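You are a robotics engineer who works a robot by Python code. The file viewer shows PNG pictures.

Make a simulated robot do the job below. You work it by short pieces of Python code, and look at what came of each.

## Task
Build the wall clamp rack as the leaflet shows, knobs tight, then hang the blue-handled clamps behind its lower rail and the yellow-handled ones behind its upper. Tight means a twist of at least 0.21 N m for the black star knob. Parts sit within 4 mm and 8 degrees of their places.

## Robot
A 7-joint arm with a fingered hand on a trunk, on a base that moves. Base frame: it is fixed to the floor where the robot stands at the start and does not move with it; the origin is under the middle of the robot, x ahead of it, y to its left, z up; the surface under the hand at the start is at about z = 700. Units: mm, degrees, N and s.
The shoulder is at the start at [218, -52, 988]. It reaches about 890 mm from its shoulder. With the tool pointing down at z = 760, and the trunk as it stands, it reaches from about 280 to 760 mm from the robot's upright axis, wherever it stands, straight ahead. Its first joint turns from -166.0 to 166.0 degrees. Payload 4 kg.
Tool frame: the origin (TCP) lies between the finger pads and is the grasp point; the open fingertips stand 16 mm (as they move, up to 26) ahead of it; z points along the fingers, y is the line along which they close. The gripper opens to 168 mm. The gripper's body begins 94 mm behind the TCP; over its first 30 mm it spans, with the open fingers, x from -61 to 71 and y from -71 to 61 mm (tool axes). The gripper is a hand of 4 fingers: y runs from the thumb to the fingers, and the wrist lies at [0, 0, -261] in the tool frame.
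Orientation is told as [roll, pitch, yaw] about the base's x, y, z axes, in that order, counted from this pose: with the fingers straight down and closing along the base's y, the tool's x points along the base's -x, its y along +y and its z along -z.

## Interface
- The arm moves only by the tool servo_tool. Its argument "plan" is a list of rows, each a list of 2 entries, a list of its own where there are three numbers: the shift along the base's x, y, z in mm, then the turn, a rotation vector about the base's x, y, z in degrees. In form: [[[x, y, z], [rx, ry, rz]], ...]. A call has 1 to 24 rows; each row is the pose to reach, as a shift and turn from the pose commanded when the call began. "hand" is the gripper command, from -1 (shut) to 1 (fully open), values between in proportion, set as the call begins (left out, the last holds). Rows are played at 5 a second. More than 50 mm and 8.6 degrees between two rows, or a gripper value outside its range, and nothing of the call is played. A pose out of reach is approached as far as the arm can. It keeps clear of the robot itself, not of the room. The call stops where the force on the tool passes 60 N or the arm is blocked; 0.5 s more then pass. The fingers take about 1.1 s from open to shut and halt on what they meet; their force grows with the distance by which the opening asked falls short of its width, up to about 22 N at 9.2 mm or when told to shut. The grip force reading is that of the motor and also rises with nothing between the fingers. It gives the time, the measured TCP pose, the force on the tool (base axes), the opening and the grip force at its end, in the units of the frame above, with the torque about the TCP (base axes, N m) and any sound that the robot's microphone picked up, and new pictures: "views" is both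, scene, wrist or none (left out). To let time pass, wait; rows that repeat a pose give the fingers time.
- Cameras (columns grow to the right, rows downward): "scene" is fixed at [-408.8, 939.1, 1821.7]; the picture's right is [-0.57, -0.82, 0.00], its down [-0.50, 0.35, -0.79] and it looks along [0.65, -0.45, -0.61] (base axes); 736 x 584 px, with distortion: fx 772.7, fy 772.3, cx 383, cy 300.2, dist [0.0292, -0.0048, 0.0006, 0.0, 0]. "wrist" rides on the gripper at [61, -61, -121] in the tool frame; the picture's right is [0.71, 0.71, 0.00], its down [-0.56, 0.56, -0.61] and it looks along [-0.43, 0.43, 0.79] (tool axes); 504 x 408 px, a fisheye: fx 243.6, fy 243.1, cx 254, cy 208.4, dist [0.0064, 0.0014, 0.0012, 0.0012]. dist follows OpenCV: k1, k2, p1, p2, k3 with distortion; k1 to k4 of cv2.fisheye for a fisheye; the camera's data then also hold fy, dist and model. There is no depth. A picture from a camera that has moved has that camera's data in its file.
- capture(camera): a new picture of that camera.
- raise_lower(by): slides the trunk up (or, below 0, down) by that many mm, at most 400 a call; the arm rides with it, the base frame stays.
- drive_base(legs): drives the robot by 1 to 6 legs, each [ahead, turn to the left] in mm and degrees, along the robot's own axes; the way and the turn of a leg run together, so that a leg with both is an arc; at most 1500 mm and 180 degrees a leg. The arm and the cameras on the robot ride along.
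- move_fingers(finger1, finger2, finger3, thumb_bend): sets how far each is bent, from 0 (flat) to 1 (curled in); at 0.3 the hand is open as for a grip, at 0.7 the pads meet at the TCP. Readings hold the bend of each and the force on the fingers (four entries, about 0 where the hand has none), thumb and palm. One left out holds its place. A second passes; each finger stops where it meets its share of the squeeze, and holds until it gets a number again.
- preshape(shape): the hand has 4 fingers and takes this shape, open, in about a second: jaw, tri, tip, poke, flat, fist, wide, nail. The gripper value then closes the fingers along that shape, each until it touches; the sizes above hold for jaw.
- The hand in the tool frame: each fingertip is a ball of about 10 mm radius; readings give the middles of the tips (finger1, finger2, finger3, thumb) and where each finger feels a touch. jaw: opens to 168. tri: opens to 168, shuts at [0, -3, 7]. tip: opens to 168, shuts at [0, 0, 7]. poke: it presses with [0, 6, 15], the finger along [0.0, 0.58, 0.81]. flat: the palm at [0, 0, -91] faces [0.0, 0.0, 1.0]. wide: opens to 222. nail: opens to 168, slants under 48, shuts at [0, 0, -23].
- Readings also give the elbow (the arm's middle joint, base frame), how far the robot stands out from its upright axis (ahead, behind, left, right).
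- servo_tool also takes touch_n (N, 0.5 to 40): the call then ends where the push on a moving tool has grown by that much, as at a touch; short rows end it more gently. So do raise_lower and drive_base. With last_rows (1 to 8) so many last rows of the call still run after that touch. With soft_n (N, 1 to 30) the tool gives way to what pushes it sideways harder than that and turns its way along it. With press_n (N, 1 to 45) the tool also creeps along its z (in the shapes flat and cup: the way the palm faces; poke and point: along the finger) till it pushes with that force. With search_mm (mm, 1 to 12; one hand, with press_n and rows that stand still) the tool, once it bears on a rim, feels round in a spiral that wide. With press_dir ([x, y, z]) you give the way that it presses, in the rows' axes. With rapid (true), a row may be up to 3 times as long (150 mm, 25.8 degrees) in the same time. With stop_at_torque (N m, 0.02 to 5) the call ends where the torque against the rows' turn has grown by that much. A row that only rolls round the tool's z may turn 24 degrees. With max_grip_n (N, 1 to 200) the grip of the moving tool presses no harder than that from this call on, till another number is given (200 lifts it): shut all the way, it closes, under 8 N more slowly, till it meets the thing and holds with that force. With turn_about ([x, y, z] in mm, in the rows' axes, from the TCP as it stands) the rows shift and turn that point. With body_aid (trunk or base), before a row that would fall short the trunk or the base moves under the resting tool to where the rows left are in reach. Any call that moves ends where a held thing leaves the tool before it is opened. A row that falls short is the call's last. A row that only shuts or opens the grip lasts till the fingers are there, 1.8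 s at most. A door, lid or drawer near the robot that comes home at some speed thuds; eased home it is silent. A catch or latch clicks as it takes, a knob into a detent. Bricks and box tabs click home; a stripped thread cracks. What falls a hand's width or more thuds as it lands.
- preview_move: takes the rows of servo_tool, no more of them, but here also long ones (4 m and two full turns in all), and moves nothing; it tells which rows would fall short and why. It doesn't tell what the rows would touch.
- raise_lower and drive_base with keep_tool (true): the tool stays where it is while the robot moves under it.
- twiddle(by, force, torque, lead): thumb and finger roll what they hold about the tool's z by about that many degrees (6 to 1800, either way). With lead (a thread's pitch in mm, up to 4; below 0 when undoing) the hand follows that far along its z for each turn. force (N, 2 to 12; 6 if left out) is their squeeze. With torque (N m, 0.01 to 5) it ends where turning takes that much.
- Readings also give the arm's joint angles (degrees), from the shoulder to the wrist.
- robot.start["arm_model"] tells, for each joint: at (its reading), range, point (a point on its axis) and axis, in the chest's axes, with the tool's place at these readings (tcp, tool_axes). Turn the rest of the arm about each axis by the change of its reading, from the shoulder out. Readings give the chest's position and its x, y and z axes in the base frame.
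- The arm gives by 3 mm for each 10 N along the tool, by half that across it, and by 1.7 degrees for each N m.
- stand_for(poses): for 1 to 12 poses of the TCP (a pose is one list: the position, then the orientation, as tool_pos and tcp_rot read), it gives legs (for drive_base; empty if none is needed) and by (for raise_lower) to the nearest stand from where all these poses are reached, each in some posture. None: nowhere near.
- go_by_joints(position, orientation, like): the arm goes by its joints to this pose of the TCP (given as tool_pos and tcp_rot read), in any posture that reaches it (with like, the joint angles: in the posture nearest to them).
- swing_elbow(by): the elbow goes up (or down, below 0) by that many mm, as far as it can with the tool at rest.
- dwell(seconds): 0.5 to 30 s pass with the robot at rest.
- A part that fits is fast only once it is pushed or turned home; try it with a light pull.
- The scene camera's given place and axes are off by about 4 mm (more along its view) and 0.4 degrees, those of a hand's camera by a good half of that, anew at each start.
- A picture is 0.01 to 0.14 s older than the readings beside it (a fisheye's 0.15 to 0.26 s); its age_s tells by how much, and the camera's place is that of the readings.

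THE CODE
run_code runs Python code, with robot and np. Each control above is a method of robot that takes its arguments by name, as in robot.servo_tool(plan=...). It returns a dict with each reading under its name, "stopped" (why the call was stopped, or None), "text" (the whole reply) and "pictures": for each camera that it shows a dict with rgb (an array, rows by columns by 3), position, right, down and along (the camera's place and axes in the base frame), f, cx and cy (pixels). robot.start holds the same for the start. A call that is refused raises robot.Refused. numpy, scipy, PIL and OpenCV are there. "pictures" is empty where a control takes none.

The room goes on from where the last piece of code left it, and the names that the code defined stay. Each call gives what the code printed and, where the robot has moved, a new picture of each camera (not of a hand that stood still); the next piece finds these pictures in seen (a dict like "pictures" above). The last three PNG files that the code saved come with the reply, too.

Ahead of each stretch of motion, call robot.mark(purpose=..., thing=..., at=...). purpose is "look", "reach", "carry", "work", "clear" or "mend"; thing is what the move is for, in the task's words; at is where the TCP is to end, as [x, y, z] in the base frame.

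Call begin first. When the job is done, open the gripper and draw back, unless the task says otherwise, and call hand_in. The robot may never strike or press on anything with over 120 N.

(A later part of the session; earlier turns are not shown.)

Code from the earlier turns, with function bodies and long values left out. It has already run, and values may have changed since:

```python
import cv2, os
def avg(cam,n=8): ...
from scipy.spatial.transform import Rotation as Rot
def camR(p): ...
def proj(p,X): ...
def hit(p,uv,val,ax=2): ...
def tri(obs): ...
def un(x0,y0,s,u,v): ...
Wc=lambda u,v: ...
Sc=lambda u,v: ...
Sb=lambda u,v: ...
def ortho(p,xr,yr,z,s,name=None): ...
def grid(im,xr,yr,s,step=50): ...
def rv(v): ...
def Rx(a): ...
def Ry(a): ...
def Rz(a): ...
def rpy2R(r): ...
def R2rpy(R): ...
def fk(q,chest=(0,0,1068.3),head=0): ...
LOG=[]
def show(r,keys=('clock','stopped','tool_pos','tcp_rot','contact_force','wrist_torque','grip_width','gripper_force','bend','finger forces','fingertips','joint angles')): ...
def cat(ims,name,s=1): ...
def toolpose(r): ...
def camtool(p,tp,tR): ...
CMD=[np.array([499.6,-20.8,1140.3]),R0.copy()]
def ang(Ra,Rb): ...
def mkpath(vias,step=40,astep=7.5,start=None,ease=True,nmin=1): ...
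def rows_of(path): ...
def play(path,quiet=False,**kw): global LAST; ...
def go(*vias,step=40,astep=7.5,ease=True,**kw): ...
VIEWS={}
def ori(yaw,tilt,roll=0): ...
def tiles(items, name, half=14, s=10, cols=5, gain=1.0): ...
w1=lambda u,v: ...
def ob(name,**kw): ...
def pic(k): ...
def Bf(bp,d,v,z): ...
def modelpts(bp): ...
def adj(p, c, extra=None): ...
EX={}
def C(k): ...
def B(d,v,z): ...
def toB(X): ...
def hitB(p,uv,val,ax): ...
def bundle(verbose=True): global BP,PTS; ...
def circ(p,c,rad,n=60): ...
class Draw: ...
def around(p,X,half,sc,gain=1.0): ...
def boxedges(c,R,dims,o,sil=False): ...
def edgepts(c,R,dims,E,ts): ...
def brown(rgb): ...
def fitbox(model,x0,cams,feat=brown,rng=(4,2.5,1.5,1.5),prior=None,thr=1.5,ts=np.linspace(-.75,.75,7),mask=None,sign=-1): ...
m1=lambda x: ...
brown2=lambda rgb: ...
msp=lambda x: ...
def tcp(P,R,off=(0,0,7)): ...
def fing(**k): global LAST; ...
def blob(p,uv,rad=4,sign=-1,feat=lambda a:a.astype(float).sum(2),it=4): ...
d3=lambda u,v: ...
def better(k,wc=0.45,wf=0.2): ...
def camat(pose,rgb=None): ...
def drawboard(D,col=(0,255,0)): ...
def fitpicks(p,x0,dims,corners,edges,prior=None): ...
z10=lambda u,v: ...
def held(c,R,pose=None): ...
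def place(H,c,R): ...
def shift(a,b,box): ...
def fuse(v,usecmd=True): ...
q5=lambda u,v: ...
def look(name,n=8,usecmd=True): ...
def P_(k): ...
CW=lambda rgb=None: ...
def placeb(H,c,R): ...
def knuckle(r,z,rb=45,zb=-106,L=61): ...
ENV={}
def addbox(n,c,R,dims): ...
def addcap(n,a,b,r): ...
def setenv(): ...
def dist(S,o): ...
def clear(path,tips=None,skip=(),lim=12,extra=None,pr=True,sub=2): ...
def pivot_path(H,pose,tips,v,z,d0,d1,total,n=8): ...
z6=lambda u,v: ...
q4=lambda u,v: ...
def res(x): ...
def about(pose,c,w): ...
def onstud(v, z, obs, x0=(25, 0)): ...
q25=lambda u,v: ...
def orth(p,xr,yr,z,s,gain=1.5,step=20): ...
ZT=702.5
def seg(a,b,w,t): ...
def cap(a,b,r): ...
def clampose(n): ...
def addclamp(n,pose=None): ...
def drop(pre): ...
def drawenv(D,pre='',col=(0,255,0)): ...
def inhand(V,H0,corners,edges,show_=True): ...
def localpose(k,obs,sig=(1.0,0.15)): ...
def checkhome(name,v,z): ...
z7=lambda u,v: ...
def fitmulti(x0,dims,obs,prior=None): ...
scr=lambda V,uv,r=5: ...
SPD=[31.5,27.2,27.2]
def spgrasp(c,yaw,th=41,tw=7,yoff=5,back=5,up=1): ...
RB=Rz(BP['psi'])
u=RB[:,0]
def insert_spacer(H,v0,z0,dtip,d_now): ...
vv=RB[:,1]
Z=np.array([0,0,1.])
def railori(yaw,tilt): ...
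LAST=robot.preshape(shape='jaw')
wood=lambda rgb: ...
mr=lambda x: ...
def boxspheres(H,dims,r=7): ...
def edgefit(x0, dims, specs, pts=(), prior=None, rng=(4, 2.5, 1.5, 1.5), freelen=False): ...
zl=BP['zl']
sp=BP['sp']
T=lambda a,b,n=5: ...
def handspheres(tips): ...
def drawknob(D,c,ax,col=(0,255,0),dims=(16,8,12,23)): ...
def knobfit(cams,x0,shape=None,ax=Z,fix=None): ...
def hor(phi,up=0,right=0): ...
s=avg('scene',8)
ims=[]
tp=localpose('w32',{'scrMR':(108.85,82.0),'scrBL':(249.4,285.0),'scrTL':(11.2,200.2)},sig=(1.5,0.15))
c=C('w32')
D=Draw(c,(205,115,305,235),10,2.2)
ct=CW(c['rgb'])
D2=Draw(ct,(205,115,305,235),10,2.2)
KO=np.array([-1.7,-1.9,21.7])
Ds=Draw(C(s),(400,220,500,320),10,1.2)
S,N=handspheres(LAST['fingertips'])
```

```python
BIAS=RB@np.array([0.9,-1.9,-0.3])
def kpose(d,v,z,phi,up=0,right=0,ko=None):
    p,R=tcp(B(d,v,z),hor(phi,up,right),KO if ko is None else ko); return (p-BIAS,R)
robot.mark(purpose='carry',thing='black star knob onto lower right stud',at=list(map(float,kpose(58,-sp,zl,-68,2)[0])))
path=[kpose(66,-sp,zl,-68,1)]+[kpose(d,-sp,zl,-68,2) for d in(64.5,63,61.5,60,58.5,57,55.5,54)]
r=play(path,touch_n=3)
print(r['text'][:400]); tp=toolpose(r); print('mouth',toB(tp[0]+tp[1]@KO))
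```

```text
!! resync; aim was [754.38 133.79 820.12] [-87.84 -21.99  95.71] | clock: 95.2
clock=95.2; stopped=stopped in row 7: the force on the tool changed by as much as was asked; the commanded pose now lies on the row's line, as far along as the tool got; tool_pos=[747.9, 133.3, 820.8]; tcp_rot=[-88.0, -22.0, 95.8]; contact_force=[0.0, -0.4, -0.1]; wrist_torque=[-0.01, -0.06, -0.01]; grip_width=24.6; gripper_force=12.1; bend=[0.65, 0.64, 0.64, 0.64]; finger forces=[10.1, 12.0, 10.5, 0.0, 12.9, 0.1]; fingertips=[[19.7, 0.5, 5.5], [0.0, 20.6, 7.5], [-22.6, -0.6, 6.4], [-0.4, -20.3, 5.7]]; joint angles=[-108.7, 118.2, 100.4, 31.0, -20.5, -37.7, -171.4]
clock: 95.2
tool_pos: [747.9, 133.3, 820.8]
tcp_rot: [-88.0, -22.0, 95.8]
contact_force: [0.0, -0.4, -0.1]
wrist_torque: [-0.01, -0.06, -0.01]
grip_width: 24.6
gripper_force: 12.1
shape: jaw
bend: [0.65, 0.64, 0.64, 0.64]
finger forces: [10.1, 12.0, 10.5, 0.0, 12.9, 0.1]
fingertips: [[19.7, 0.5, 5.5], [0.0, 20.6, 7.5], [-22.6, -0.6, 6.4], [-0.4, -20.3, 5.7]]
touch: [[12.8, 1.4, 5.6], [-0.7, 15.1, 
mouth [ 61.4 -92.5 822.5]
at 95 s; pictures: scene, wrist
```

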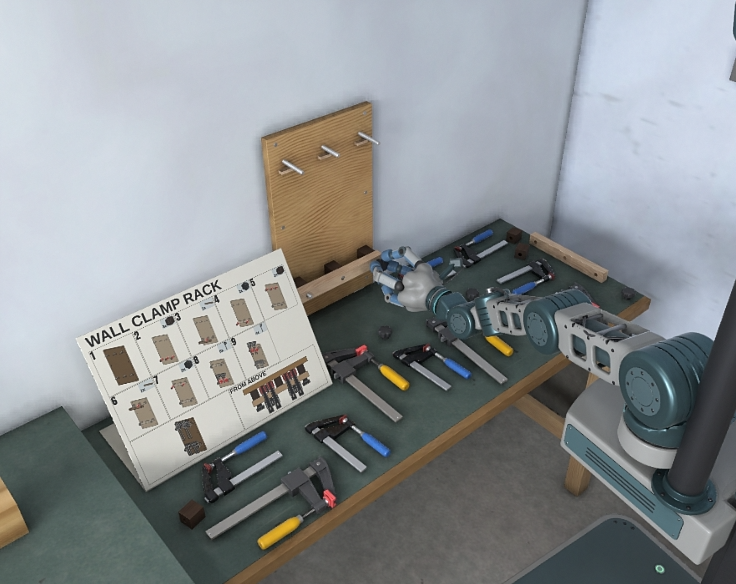

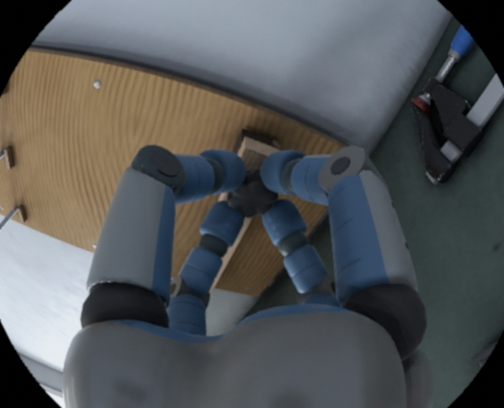

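```python
p=look('w33',12,usecmd=False); c=C('w33')
def autoloc(k,names=('scrMR','scrBL','scrML','scrBR','scrTR','scrTL'),sig=(1.5,0.15),r=4,show_=True):
    c=C(k); obs={}; ims=[]
    for n in names:
        uv=proj(c,PTS[n])[0]
        if not(12<uv[0]<492 and 12<uv[1]<396): continue
        b=scr(VIEWS[k],uv,r); b=scr(VIEWS[k],b,r); obs[n]=np.array(b)
        D=Draw(c,(int(uv[0])-12,int(uv[1])-12,int(uv[0])+12,int(uv[1])+12),10,1.5); D.ball(PTS[n],1.0); cv2.circle(D.im,tuple(int(x) for x in (np.array(b)-[int(uv[0])-12,int(uv[1])-12])*10),4,(255,0,0),1); ims.append(D.im)
    print({k_:v_ for k_,v_ in obs.items()})
    if show_: cv2.imwrite('loc.png',np.hstack(ims)[...,::-1])
    return localpose(k,obs,sig)
tp=autoloc('w33',('scrMR','scrBL'))
print('mouth',toB(tp[0]+tp[1]@KO))
c=C('w33'); D=Draw(c,(205,115,305,235),10,2.2); D.box3(B(42,0,zl),RB,[20,230,28]); D.box3(B(15.9,-sp,zl),RB,SPD,(255,255,0))
D.ring(B(62,-sp,zl),u,4,(255,0,0)); D.ring(B(62,-sp,zl),u,8.8,(255,0,0))
ct=CW(c['rgb']); D2=Draw(ct,(205,115,305,235),10,2.2); k=KO; col=(0,255,0)
D2.ring(k-[0,0,20.5],Z,14.5,col); D2.ring(k-[0,0,18.5],Z,16,col); D2.ring(k-[0,0,11],Z,16,(255,0,0)); D2.ring(k,Z,8.8,(255,255,0))
cv2.imwrite('a.png',np.hstack([D.im,D2.im])[...,::-1])
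```

```text
{'scrMR': array([96.94, 83.51]), 'scrBL': array([247.32, 287.62])}
local [ 0.8  -2.1  -0.85 -0.    0.05 -0.07] [ 0.11 -0.33  0.18  0.07]
mouth [ 59.34 -95.19 820.43]
at 95 s; pictures: loc.png, a.png
```

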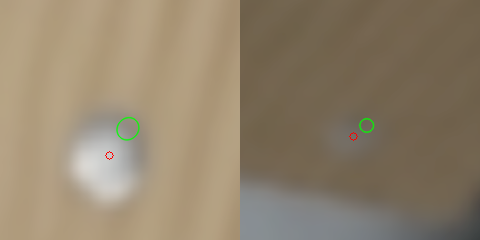

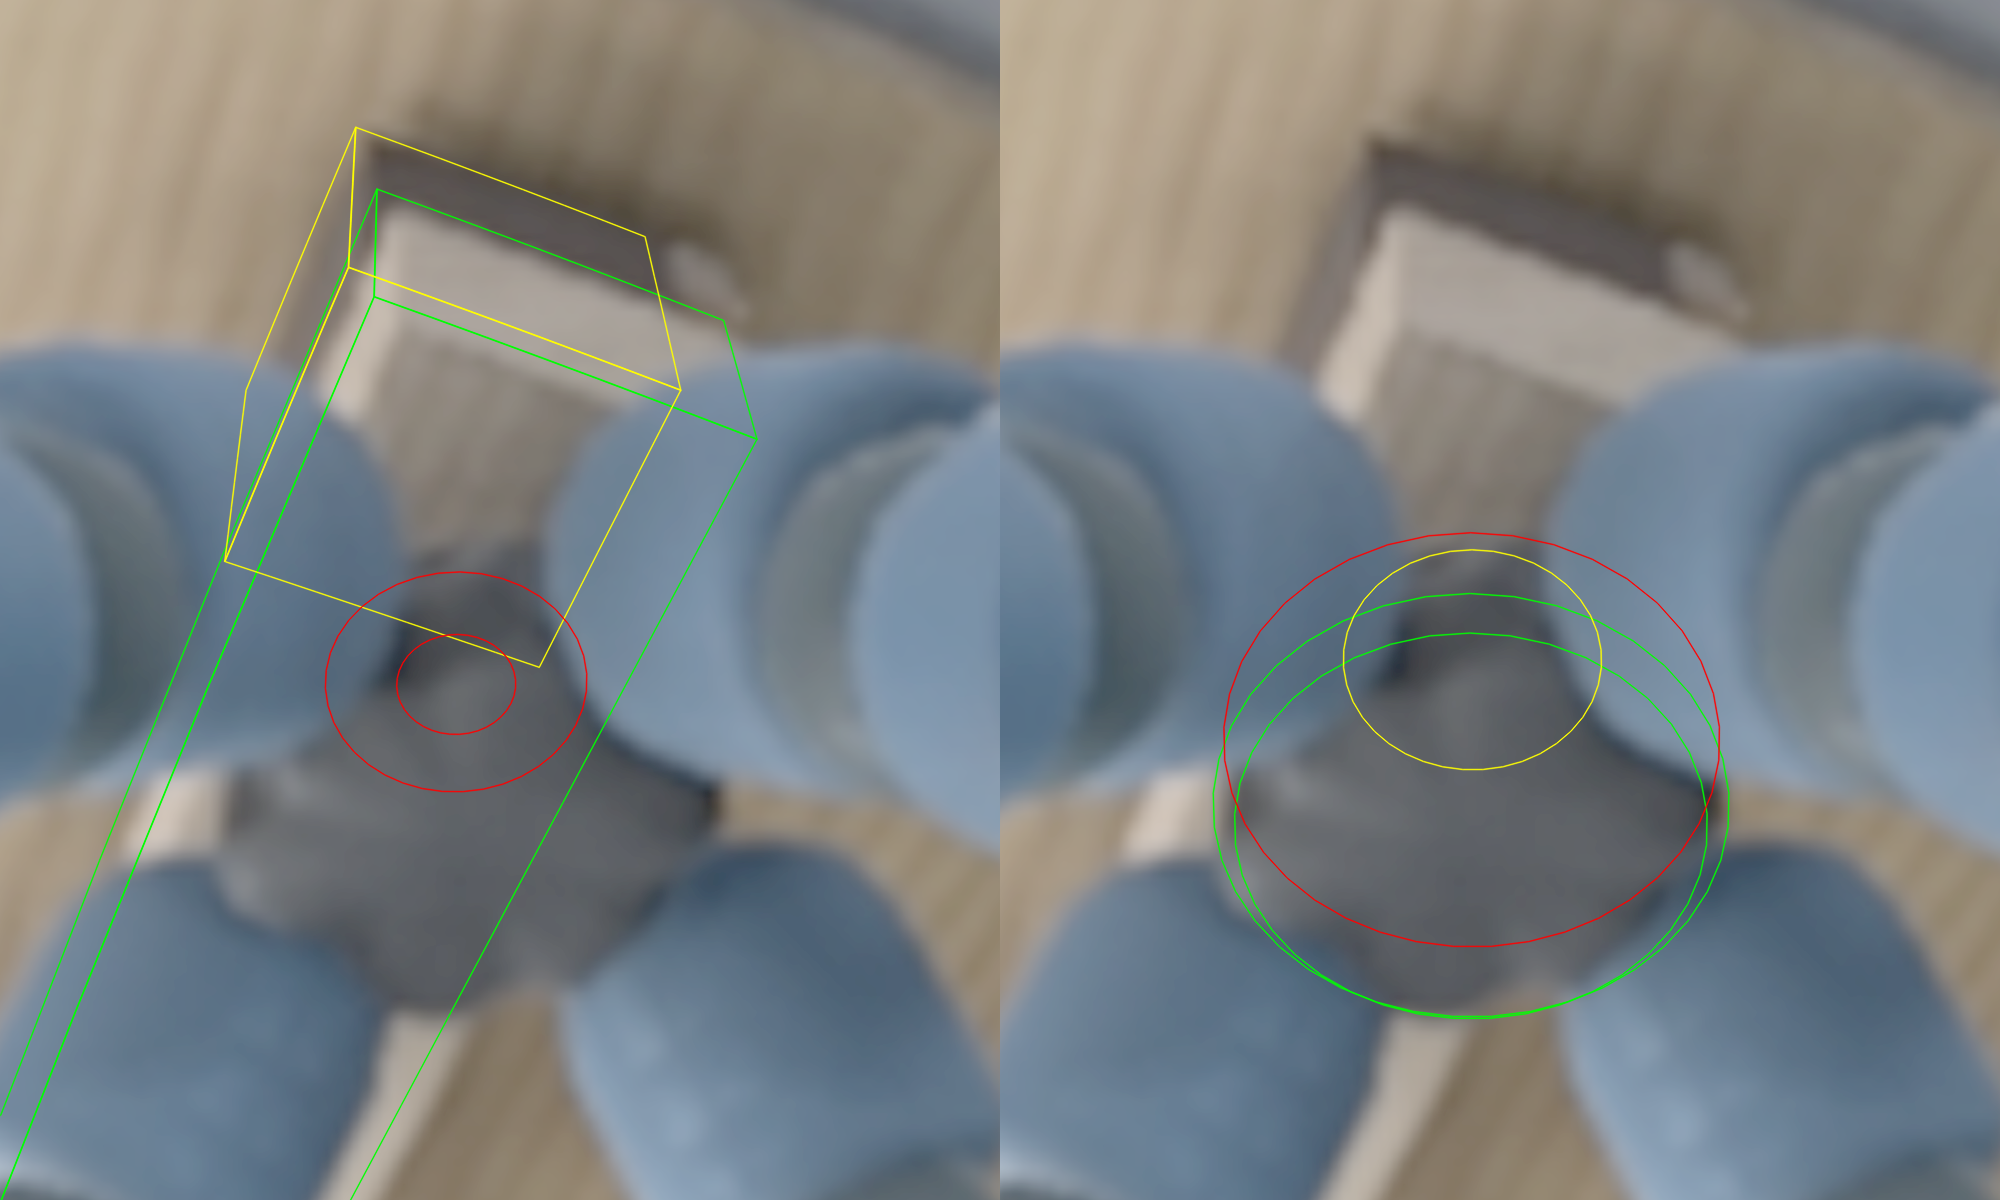

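```python
def rollrows(angles,piv,tilt=None):
    # piv in tool frame; tilt: base rotvec applied about piv in the first row
    p0,R0_=CMD; c=p0+R0_@piv; R1=R0_ if tilt is None else rv(tilt)@R0_
    return [(c-(R1@Rz(a))@piv,R1@Rz(a)) for a in angles]
def ramp(total,step=23.5):
    s=np.sign(total); T=abs(total); n=int(np.ceil(T/step+1)); w=np.ones(n); w[0]=w[-1]=.5
    return list(s*np.cumsum(w)/w.sum()*T)
def kstate(r):
    tp=toolpose(r); print('mouth',toB(tp[0]+tp[1]@KO),'allow',r["joints allow a turn about the tool's z of"],'sound',r.get('sound'),'mean',r.get('mean force'))
piv=KO-[0,0,6]
tilt=vv*2.0
R1=rv(tilt)@CMD[1]; print(R1[:,2],CMD[1][:,2])
angs=[7,21]+list(np.arange(44,330,23.5))+[340,346]
path=rollrows(angs,piv,tilt)
pv=robot.preview_move(plan=rows_of(path)); print(pv['text'][:600])
```

```text
[ 0.99  0.11 -0.07] [ 0.99  0.11 -0.03]
would fall short: row 9, 10, 11, 12, 13, 14, 15, 16, 17 (row 9: joint 7 at its end (1 is at the shoulder); short by 1.0 mm and 169.0 degrees; another posture of the arm reaches the last pose; with body_aid the robot looks for a place from which the rows are in reach)
fingertips at the last pose, as now bent (base frame): [[758.0, 114.0, 818.0], [755.0, 136.0, 800.0], [753.0, 156.0, 824.0], [757.0, 131.0, 841.0]]
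at 95 s; pictures: scene, wrist
```

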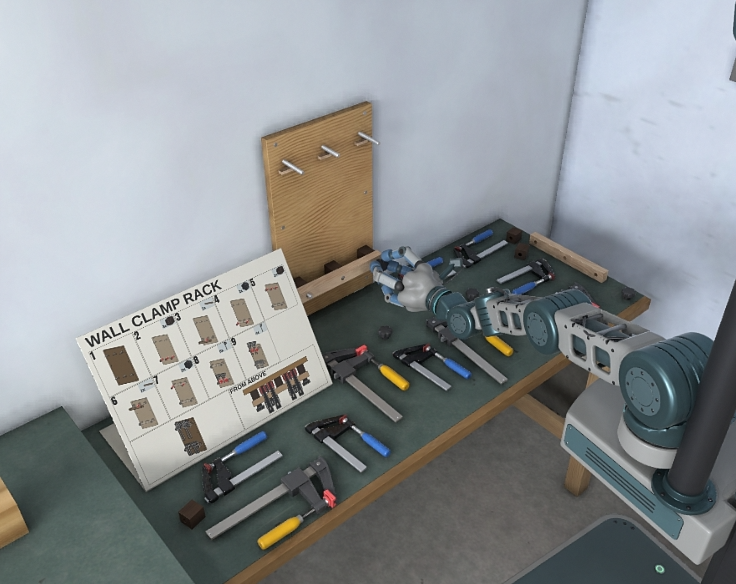

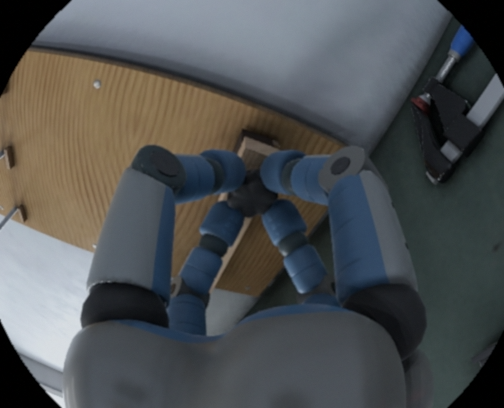

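```python
def rows_of(path):
    out=[]; prev=np.zeros(3)
    for p,R in path:
        w=np.degrees(Rot.from_matrix(R@CMD[1].T).as_rotvec()); n=np.linalg.norm(w)
        if n>1e-6:
            c=[w,w*(1-360/n),w*(1+360/n)]; w=min(c,key=lambda x:np.linalg.norm(x-prev))
        prev=w; out.append([[float(x) for x in p-CMD[0]],[float(x) for x in w]])
    return out
rows=rows_of(path); print(np.round([r_[1] for r_ in rows],1))
pv=robot.preview_move(plan=rows); print(pv['text'][:600])
if 'would fall short' not in pv['text'] or 'no row' in pv['text']:
    robot.mark(purpose='work',thing='screw black star knob onto lower right stud',at=list(map(float,path[-1][0])))
    try:
        r=play(path,press_n=3,stop_at_torque=0.15); print(r['text']); kstate(r)
    except robot.Refused as e: print('refused',e)
```

```text
[[  6.7   2.8  -0.3]
 [ 20.6   4.4  -1. ]
 [ 43.4   6.9  -2.2]
 [ 66.8   9.4  -3.4]
 [ 90.1  11.9  -4.5]
 [113.5  14.3  -5.7]
 [136.8  16.6  -6.9]
 [160.2  18.9  -8. ]
 [183.6  20.9  -9.2]
 [207.   22.8 -10.4]
 [230.4  24.5 -11.6]
 [253.9  25.7 -12.7]
 [277.4  26.1 -13.9]
 [301.1  24.9 -15.1]
 [325.   18.6 -16.2]
 [339.4   5.3 -16.8]
 [345.3  -9.3 -17.1]]
every row is in reach
fingertips at the last pose, as now bent (base frame): [[758.0, 114.0, 818.0], [755.0, 136.0, 800.0], [753.0, 156.0, 824.0], [757.0, 131.0, 841.0]]
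!! resync; aim was [747.93 132.74 821.63] [-86.11  -8.    96.01] | clock: 99.1
clock=99.1; stopped=None; tool_pos=[751.0, 132.2, 820.3]; tcp_rot=[-86.2, -8.4, 96.2]; contact_force=[-5.7, -2.2, -1.7]; wrist_torque=[-0.04, -0.03, 0.0]; grip_width=25.5; gripper_force=11.8; bend=[0.65, 0.64, 0.64, 0.64]; finger forces=[9.4, 12.1, 10.7, 0.0, 13.5, 0.0]; fingertips=[[19.7, 0.5, 5.5], [0.0, 20.6, 7.5], [-22.6, -0.6, 6.4], [0.3, -19.8, 6.6]]; joint angles=[-43.2, 58.9, 83.7, 95.5, -78.3, -67.1, 109.6]
clock: 99.1
tool_pos: [751.0, 132.2, 820.3]
tcp_rot: [-86.2, -8.4, 96.2]
contact_force: [-5.7, -2.2, -1.7]
wrist_torque: [-0.04, -0.03, 0.0]
grip_width: 25.5
gripper_force: 11.8
shape: jaw
bend: [0.65, 0.64, 0.64, 0.64]
finger forces: [9.4, 12.1, 10.7, 0.0, 13.5, 0.0]
fingertips: [[19.7, 0.5, 5.5], [0.0, 20.6, 7.5], [-22.6, -0.6, 6.4], [0.3, -19.8, 6.6]]
touch: [[13.0, 0.6, 6.4], [-0.5, 14.7, 6.2], [-15.5, -0.1, 5.5], [0.2, -14.4, 6.4]]
joint angles: [-43.2, 58.9, 83.7, 95.5, -78.3, -67.1, 109.6]
elbow: [435.3, 43.6, 1063.2]
joints allow a turn about the tool's z of: [60.0, -350.0]
trunk travel left (down, up): [-555.0, 35.0]
robot x, y, heading: [-2.3, -3.0, 0.2]
stands out: [774.0, 255.0, 267.0, 267.0]
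chest position: [-0.3, -0.3, 1070.5]
chest axes: [[1.0, -0.0002, 0.0002], [0.0002, 1.0, -0.0001], [-0.0002, 0.0001, 1.0]]
mouth [ 58.42 -93.33 821.  ] allow [60.0, -350.0] sound None mean None
at 99 s; pictures: scene, wrist
```

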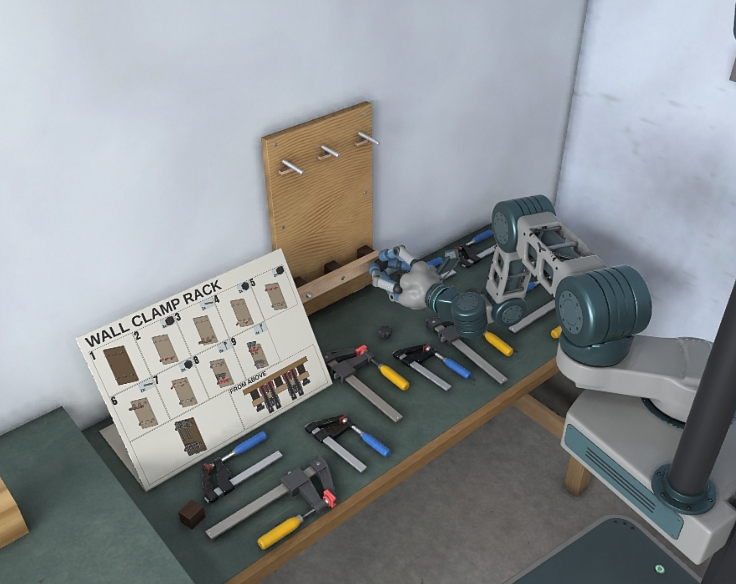

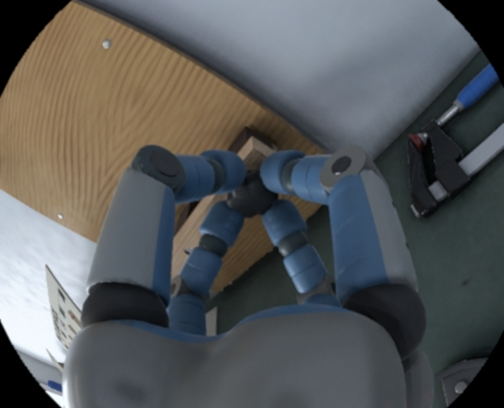

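```python
zt_=CMD[1][:,2].copy()
s_=-3.2*zt_+np.array([0,-.3,-.2])
r=robot.servo_tool(plan=[[list(map(float,s_)),[0,0,0]]]*3); LAST=r; show(r); kstate(r)
```

```text
clock=100.2; stopped=None; tool_pos=[750.6, 133.1, 821.1]; tcp_rot=[-86.3, -8.3, 96.3]; contact_force=[2.7, -0.1, -0.7]; wrist_torque=[-0.05, -0.08, 0.03]; grip_width=25.4; gripper_force=12.3; bend=[0.65, 0.64, 0.64, 0.64]; finger forces=[9.3, 11.9, 10.5, 0.0, 12.9, 0.1]; fingertips=[[19.7, 0.5, 5.5], [0.0, 20.6, 7.5], [-22.6, -0.6, 6.4], [0.2, -21.8, 6.2]]; joint angles=[-45.5, 61.9, 83.2, 95.1, -76.8, -66.1, 111.0]
mouth [ 58.72 -92.36 821.84] allow [60.0, -350.0] sound None mean [2.83, -0.1, -1.13]
at 100 s; pictures: scene, wrist
```

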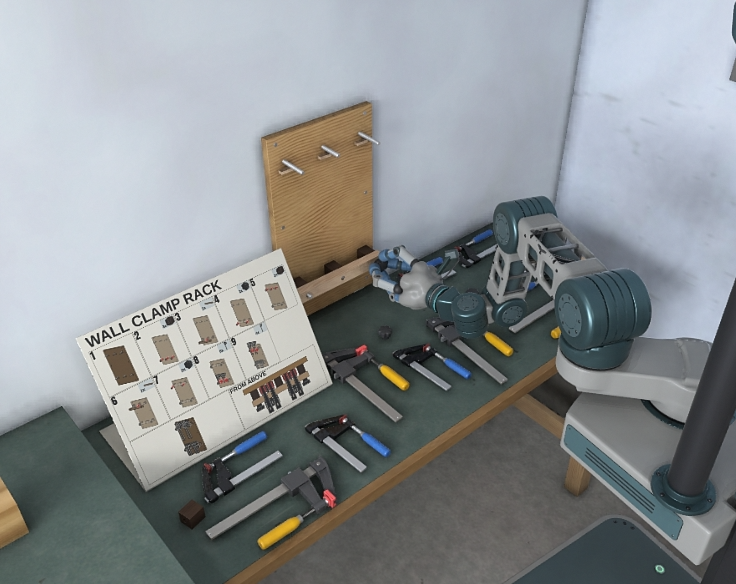

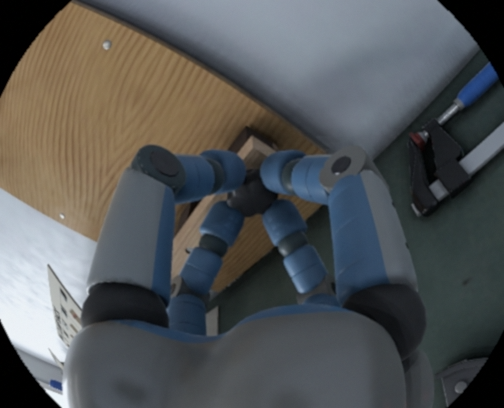

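```python
def sync(r):
    p,R=toolpose(r); F=np.array(r.get('mean force') or r['contact_force']); f=R.T@F
    CMD[0],CMD[1]=p-R@(f*[.15,.15,.3]),R
def zrows(angles,shift=(0,0,0)):
    z=CMD[1][:,2]; return [[[float(x) for x in shift],[float(x) for x in z*a]] for a in angles]
def rollback(a,shift=(0,0,0),hand=-0.55):
    global LAST
    r=robot.servo_tool(plan=zrows([0]+ramp(-a),shift),hand=hand); LAST=r; LOG.append(r); sync(r)
    print('back:',r['stopped'],r['contact_force'],r['joint angles']); return r
def stroke(angles,tq=0.12,grip=12,press=2,close=True):
    global LAST
    R_=CMD[1].copy()
    r=robot.servo_tool(plan=zrows(([0] if close else [])+list(angles)),hand=-1,max_grip_n=grip,press_n=press,stop_at_torque=tq); LAST=r; sync(r); show(r)
    w=np.degrees(Rot.from_matrix(R_.T@CMD[1]).as_rotvec()); tz=np.dot(r['wrist_torque'],CMD[1][:,2])
    print('turned',w[2]%360,'torque z',round(tz,3),'tcp',toB(np.array(r['tool_pos'])),'sound',r.get('sound'),r["joints allow a turn about the tool's z of"]); return r
sync(LAST)
sh=CMD[1]@np.array([-1.6,-1.9,0.9])
robot.mark(purpose='work',thing='screw black star knob onto lower right stud',at=list(map(float,CMD[0])))
r=rollback(308.6,sh); print(toB(np.array(r['tool_pos'])))
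r=stroke(ramp(308.6))
```

```text
back: None [-1.1, -0.3, 1.1] [-106.9, 116.9, 94.5, 40.6, -21.8, -38.8, -135.8]
[ 81.24 -92.39 822.9 ]
clock=109.0; stopped=None; tool_pos=[751.3, 135.2, 821.6]; tcp_rot=[-86.1, -8.6, 96.5]; contact_force=[-3.2, 1.4, 0.1]; wrist_torque=[-0.03, -0.06, -0.02]; grip_width=26.8; gripper_force=12.1; bend=[0.64, 0.64, 0.65, 0.64]; finger forces=[11.6, 11.3, 10.8, 0.0, 10.7, 0.0]; fingertips=[[22.1, 0.0, 6.2], [0.2, 22.4, 6.3], [-20.6, 0.6, 5.6], [0.1, -19.4, 5.3]]; joint angles=[-41.9, 57.1, 83.5, 96.3, -79.6, -67.3, 108.3]
turned 309.17396891309676 torque z -0.036 tcp [ 79.57 -91.88 821.6 ] sound None [60.0, -350.0]
at 109 s; pictures: scene, wrist
```

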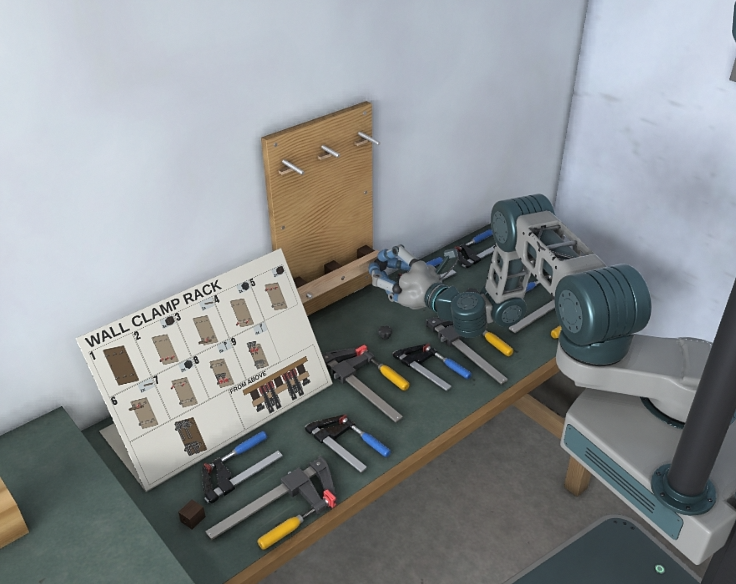

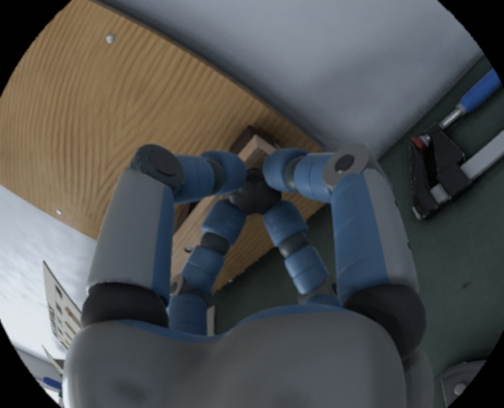

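```python
sh=CMD[1]@np.array([.5,.8,-0.6])
for i in range(2):
    r=rollback(308.6,sh); r=stroke(ramp(308.6))
    if r['stopped']: break
    sh=CMD[1]@np.array([0,0,-0.6])
p=look('w34',12,usecmd=False); tp=autoloc('w34',('scrMR','scrML'))
print('tcp',toB(tp[0]))
def knobview(k,v_,z_,ko=(0,0,21.7)):
    c=C(k); D=Draw(c,(205,115,305,235),8,2.2); D.box3(B(42,0,z_),RB,[20,230,28]); D.ring(B(52,v_,z_),u,8.8,(255,0,0)); D.ring(B(63,v_,z_),u,16,(255,0,0));D.ring(B(70.5,v_,z_),u,16,(255,255,0))
    ct=CW(c['rgb']); D2=Draw(ct,(205,115,305,235),8,2.2); k=np.array(ko); col=(0,255,0)
    D2.ring(k-[0,0,20.5],Z,14.5,col); D2.ring(k-[0,0,18.5],Z,16,col); D2.ring(k-[0,0,11],Z,16,(255,0,0)); D2.ring(k,Z,8.8,(255,255,0))
    cv2.imwrite('a.png',np.hstack([D.im,D2.im])[...,::-1])
knobview('w34',-sp,zl)
```

```text
back: None [0.6, 0.8, 0.7] [-105.8, 116.1, 93.4, 42.3, -22.5, -39.2, -136.6]
clock=117.5; stopped=None; tool_pos=[753.7, 135.0, 822.3]; tcp_rot=[-86.1, -8.3, 96.7]; contact_force=[-3.2, 1.6, -0.3]; wrist_torque=[-0.03, -0.02, 0.01]; grip_width=25.9; gripper_force=11.6; bend=[0.64, 0.64, 0.65, 0.64]; finger forces=[11.3, 10.4, 11.6, 0.0, 11.0, 0.0]; fingertips=[[20.9, 0.3, 6.6], [0.2, 22.1, 7.2], [-21.1, 0.6, 7.3], [-0.2, -19.7, 5.2]]; joint angles=[-40.9, 55.8, 83.1, 96.7, -79.7, -67.4, 108.0]
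turned 309.058281935162 torque z -0.033 tcp [ 77.21 -92.35 822.3 ] sound None [60.0, -350.0]
back: None [-0.6, 0.0, 0.2] [-104.6, 115.2, 92.7, 43.2, -23.2, -39.3, -137.0]
clock=126.6; stopped=None; tool_pos=[756.0, 135.0, 822.2]; tcp_rot=[-85.8, -8.4, 96.9]; contact_force=[-1.7, 2.3, 0.5]; wrist_torque=[0.0, -0.06, -0.04]; grip_width=27.0; gripper_force=12.0; bend=[0.65, 0.64, 0.65, 0.64]; finger forces=[10.5, 10.3, 11.0, 0.0, 11.7, 0.0]; fingertips=[[22.2, -0.3, 6.5], [0.5, 23.0, 5.9], [-21.7, 0.4, 5.2], [-0.1, -19.9, 6.3]]; joint angles=[-39.0, 53.3, 82.0, 98.1, -79.1, -68.0, 108.5]
turned 308.96001023317683 torque z -0.005 tcp [ 74.92 -92.61 822.2 ] sound None [60.0, -350.0]
{'scrMR': array([103.68,  51.29]), 'scrML': array([ 53.6 , 222.89])}
local [ 3.59 -5.04  2.48 -1.06 -0.16 -0.87] [-4.72 -2.65  8.72 -0.03]
tcp [  70.22 -101.49  822.65]
at 127 s; pictures: scene, wrist, loc.png, a.png
```

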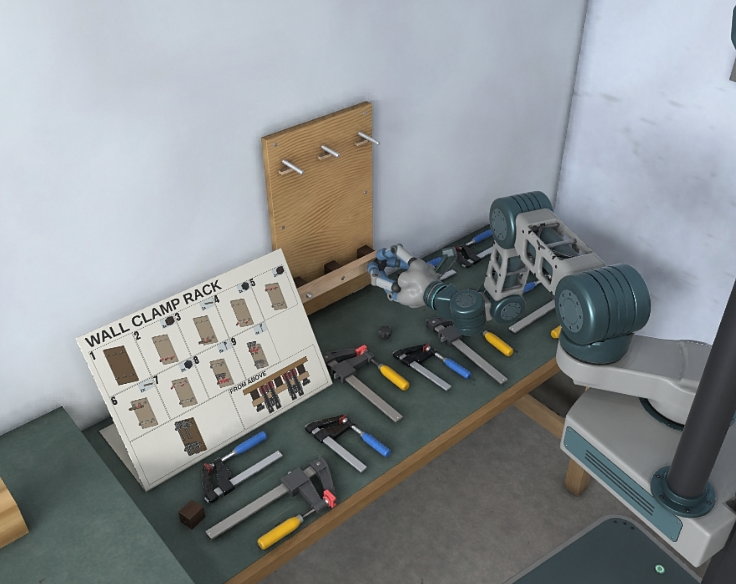

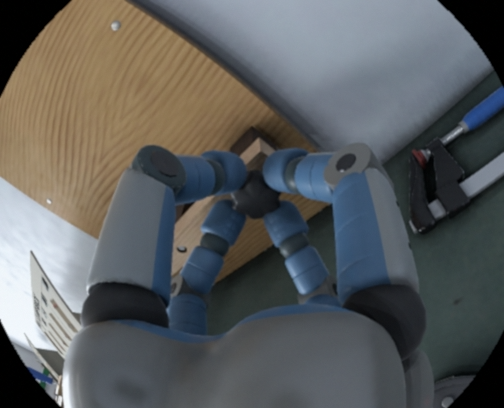

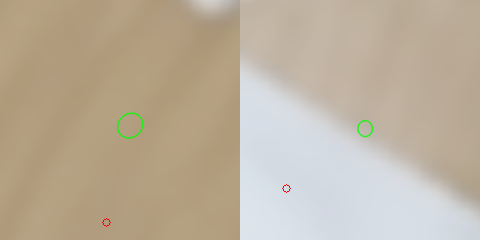

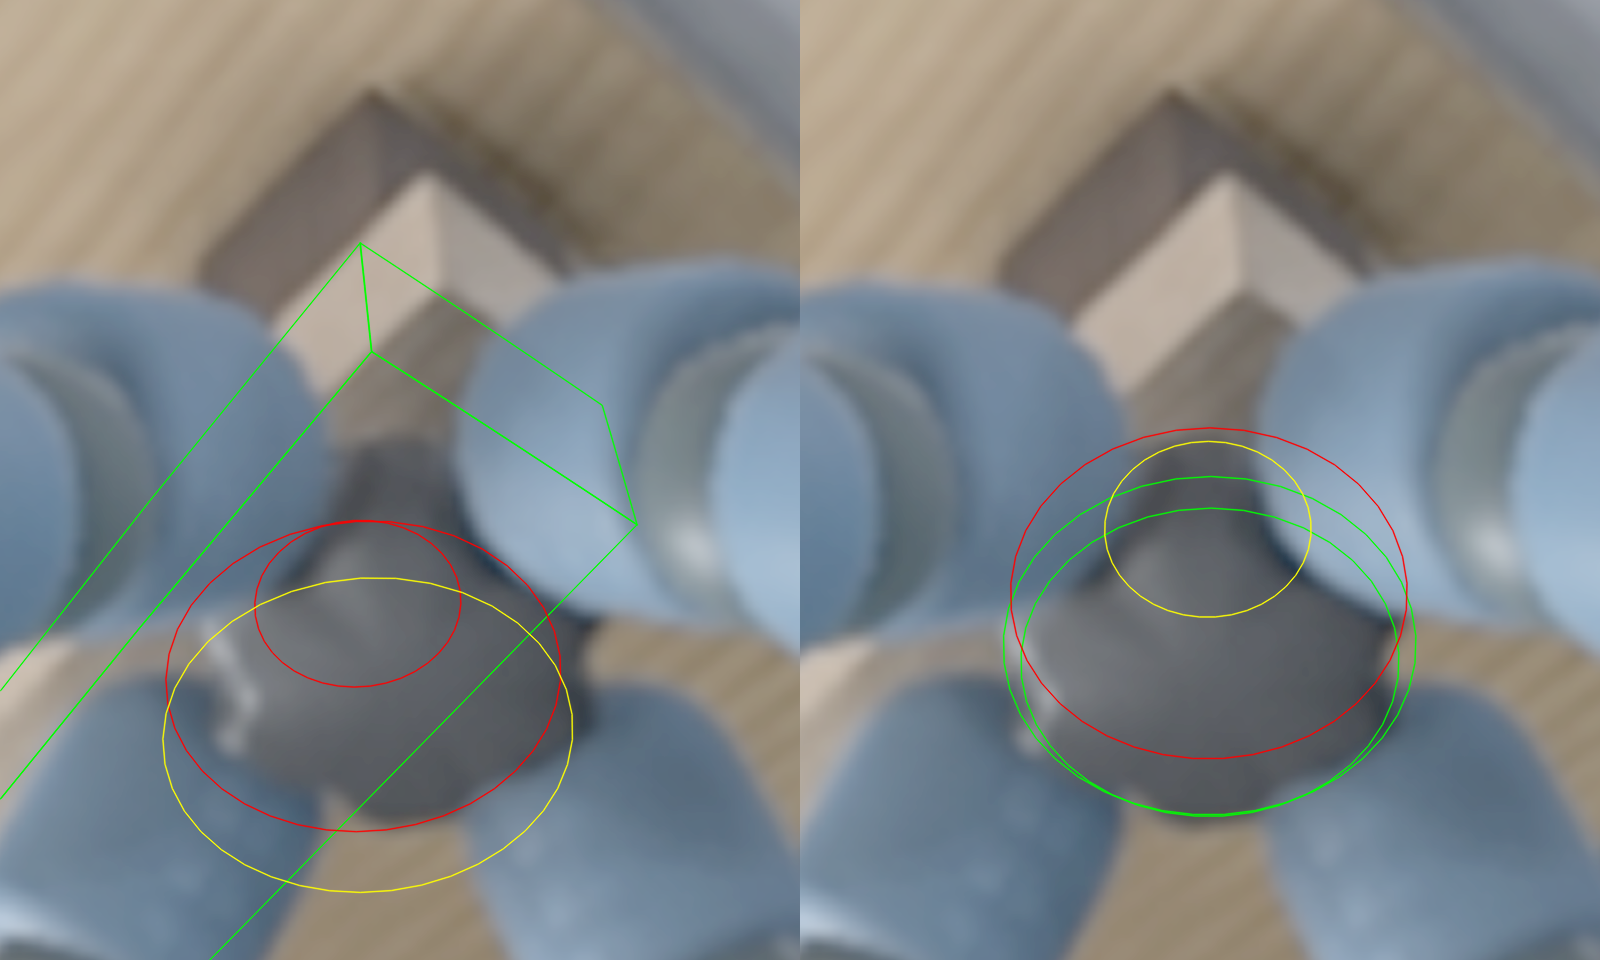

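```python
EX.pop('w34',None)
r=stroke([6,16,26,36,46,51.4],tq=0.1,close=False)
if not r['stopped']:
    r=rollback(257.1,CMD[1]@np.array([0,0,-0.6]))
    r=stroke(list(np.arange(8,280,12.5)),tq=0.1)
print(r['text'][:300])
```

```text
clock=128.3; stopped=None; tool_pos=[756.1, 135.1, 822.2]; tcp_rot=[-82.4, -59.3, 90.6]; contact_force=[-1.5, 0.3, -0.9]; wrist_torque=[0.0, -0.02, 0.0]; grip_width=26.1; gripper_force=9.1; bend=[0.64, 0.64, 0.65, 0.64]; finger forces=[8.7, 10.0, 9.6, 0.1, 9.0, 0.0]; fingertips=[[22.2, -0.3, 6.5], [0.5, 23.0, 5.9], [-21.7, 0.4, 5.2], [-0.1, -19.9, 6.3]]; joint angles=[-34.3, 47.0, 83.6, 98.6, -85.0, -70.2, 153.5]
turned 51.124751762242255 torque z -0.002 tcp [ 74.81 -92.52 822.2 ] sound None [10.0, -360.0]
back: None [0.5, -0.2, -0.6] [-94.5, 107.2, 86.9, 57.3, -29.8, -46.2, -41.7]
clock=137.2; stopped=stopped in row 16: the torque grew by the amount asked; the commanded pose is now the measured one; tool_pos=[757.5, 135.1, 821.6]; tcp_rot=[-85.9, 26.5, 99.5]; contact_force=[-1.7, -0.7, -0.3]; wrist_torque=[-0.05, -0.02, -0.03]; grip_width=27.4; gripper_force=12.3; bend=[0.65, 0.64, 0.64, 0.64]; finger forces=[9.8, 10.1, 11.1, 0.1, 9.6, 0.1]; fingertips=[[20.4, 0.3, 4.5], [0.2, 21.9, 6.0], [-20.9, 0.0, 7.1], [0.2, -21.0, 6.0]]; joint angles=[-54.3, 71.1, 79.7, 91.2, -63.4, -62.5, 91.2]
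turned 171.46223452109564 torque z -0.05 tcp [ 73.42 -92.68 821.6 ] sound None [100.0, -310.0]
clock: 137.2
tool_pos: [757.5, 135.1, 821.6]
tcp_rot: [-85.9, 26.5, 99.5]
contact_force: [-1.7, -0.7, -0.3]
wrist_torque: [-0.05, -0.02, -0.03]
grip_width: 27.4
gripper_force: 12.3
shape: jaw
bend: [0.65, 0.64, 0.64, 0.64]
finger forces: [9.8, 10.1, 11.1, 0.1, 9.6, 0.1]
fingertips: [[20.4, 0.3, 4.5]
at 137 s; pictures: scene, wrist
```

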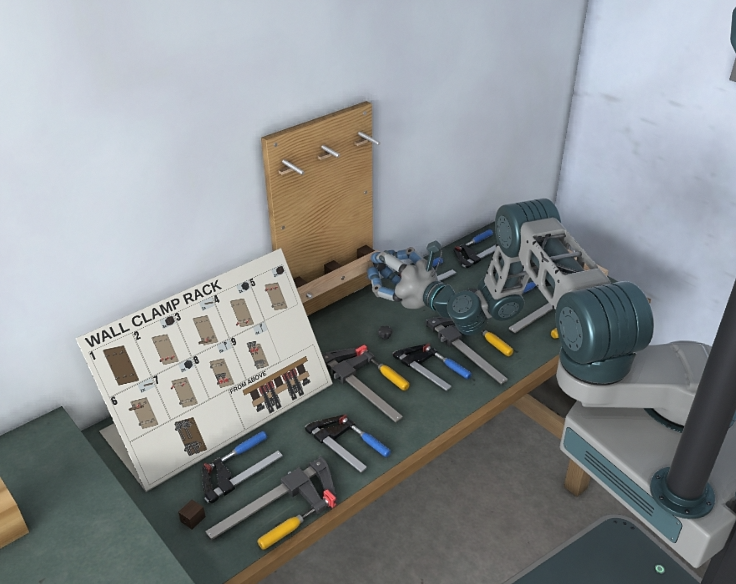

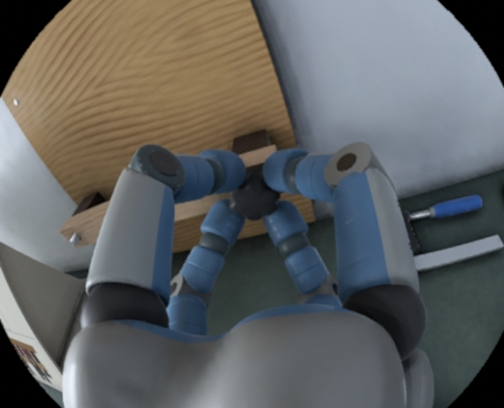

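```python
def tq(r): return -float(np.dot(r['wrist_torque'],CMD[1][:,2]))
tot=0
for i in range(8):
    r=robot.servo_tool(plan=zrows([2.5,5]),stop_at_torque=0.35); LAST=r; R_=CMD[1].copy(); sync(r); tot+=np.degrees(Rot.from_matrix(R_.T@CMD[1]).as_rotvec())[2]
    print(round(tot,1),round(tq(r),3),r['stopped'],r['contact_force'],r['finger forces'],r.get('sound'))
    if tq(r)>0.28 or r['stopped']: break
```

```text
4.5 0.216 None [-1.6, -0.4, -0.3] [8.4, 10.0, 10.6, 0.0, 9.4, 0.1] None
9.2 0.27 None [0.7, -0.2, -0.3] [9.2, 10.2, 11.1, 0.1, 8.7, 0.0] None
14.3 0.243 None [1.4, 0.6, -0.8] [9.1, 11.8, 12.2, 0.0, 7.9, 0.1] None
19.1 0.311 None [0.6, 2.2, -0.6] [7.9, 11.6, 11.9, 0.0, 8.0, 0.0] None
at 141 s; pictures: scene, wrist
```

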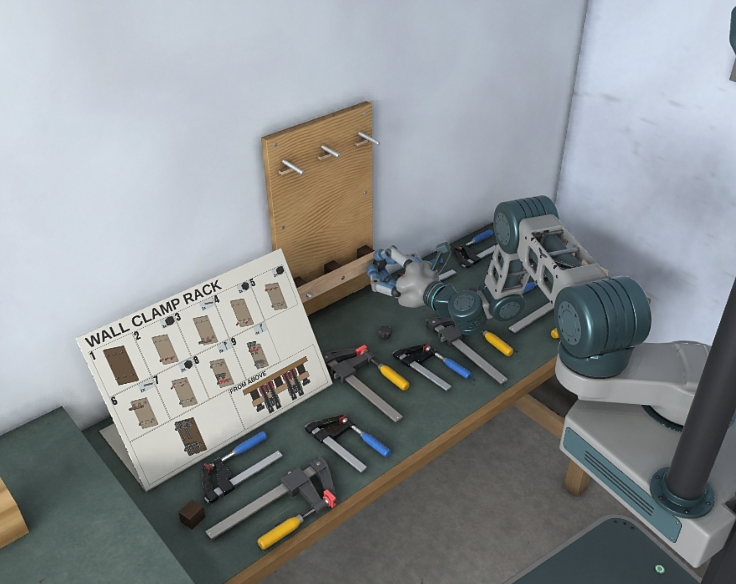

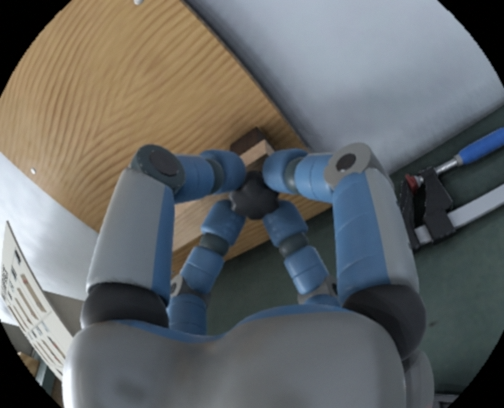

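```python
r=robot.servo_tool(plan=zrows([3,6,6]),stop_at_torque=0.2); LAST=r; sync(r); print(round(tq(r),3),r['stopped'],r['finger forces'],r.get('sound'))
s2=avg('scene',10); p=look('w35',8,usecmd=False)
cams=[C('s')]
for k in VIEWS:
    c=C(k); uv=proj(c,[667,189,ZT+12])[0]; dd=np.linalg.norm(c['position']-[667,189,ZT+12])
    if 20<uv[0]<484 and 20<uv[1]<388 and np.dot(c['along'],np.array([667,189,ZT+12])-c['position'])>0: print(k,uv.round(),round(dd))
print('K4',hit(C(s2),(627.5,293),ZT+15))
cat([Draw(C(s2),(610,275,650,315),12,1.4).im,Draw(C(s2),(365,312,405,352),12,1.4).im],'a.png') if False else cv2.imwrite('a.png',np.hstack([Draw(C(s2),(610,275,650,315),12,1.4).im,Draw(C(s2),(365,312,405,352),12,1.4).im])[...,::-1])
```

```text
0.34 None [8.0, 12.1, 12.0, 0.1, 7.3, 0.0] None
w0 [266. 188.] 651
w1 [374. 179.] 362
w2 [403. 254.] 298
w3 [403. 295.] 278
w3b [403. 294.] 278
w4 [360.  48.] 195
w5 [378.  28.] 179
w5b [378.  27.] 179
w11 [433. 285.] 345
w12 [425. 313.] 337
w13 [421. 127.] 220
w14 [453. 121.] 220
w15 [462. 122.] 218
w16 [449.  92.] 207
w19 [434. 283.] 444
w20 [432. 308.] 437
w23 [219. 135.] 347
w24 [237. 278.] 435
w25 [236. 309.] 407
w26 [281.  36.] 223
w29 [273. 219.] 233
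w30 [277. 257.] 201
w31 [346. 356.] 209
w32 [345. 357.] 210
w33 [349. 363.] 209
w34 [319. 373.] 218
w35 [291. 380.] 219
K4 [ 458.65 -365.28  717.5 ]
at 142 s; pictures: scene, wrist, a.png
```

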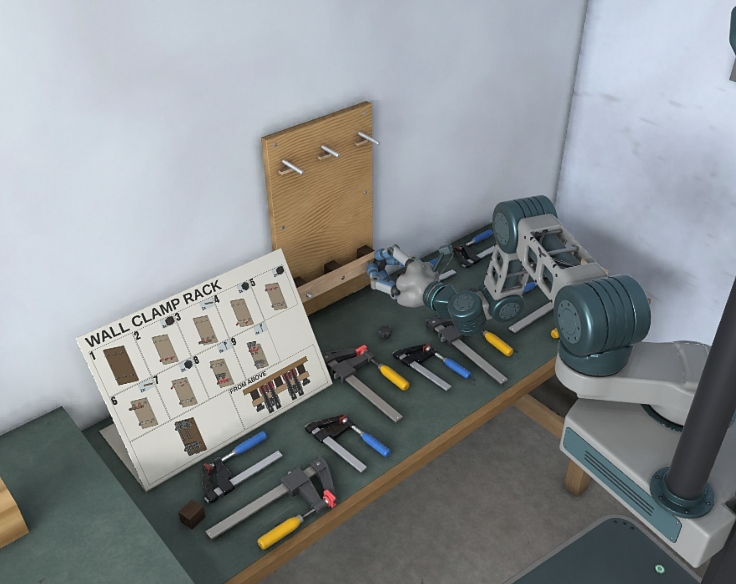

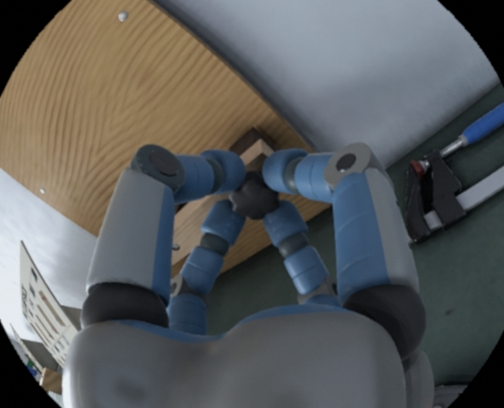

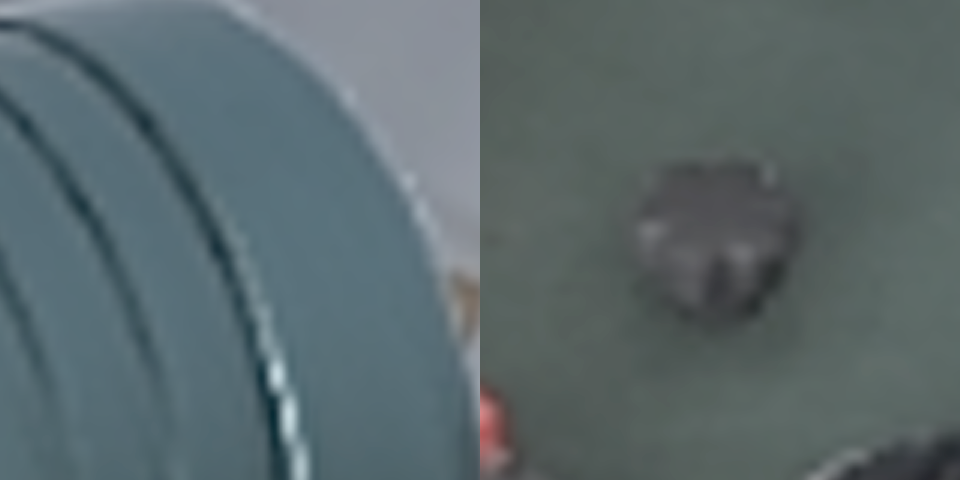

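```python
SH=(11,20.5,16,8.8); KP={}
for nm,x0,ks in(('K1',(667,189),['s','w1','w4','w13','w14','w16','w23','w26']),):
    ims=[]
    for k in ks:
        x=knobfit([C(k)],list(x0),shape=SH); print(nm,k,x)
        c=C(k); uv=proj(c,[x0[0],x0[1],ZT+12])[0]; hw=int(np.linalg.norm(proj(c,np.array([x0[0],x0[1],ZT+12])+30*camR(c)[0])[0]-uv))
        D=Draw(c,(int(uv[0])-hw,int(uv[1])-hw,int(uv[0])+hw,int(uv[1])+hw),120/hw,1.4); drawknob(D,np.array([x[0],x[1],ZT]),Z,dims=(16,8.8,11,20.5)); ims.append(cv2.resize(D.im,(240,240)))
cv2.imwrite('a.png',np.vstack([np.hstack(ims[:4]),np.hstack(ims[4:8])])[...,::-1])
print('K4',knobfit([C(s)],[458.6,-365.3],shape=SH),'K3',knobfit([C(s)],[664.6,-62.3],shape=SH))
S93=s
```

```text
K1 s [665.84 187.25]
K1 w1 [665.87 186.2 ]
K1 w4 [665.81 187.88]
K1 w13 [665.29 186.82]
K1 w14 [665.58 187.15]
K1 w16 [665.   187.31]
K1 w23 [665.12 187.82]
K1 w26 [666.94 186.93]
K4 [ 464.54 -377.49] K3 [664.91 -62.34]
at 142 s; pictures: a.png
```

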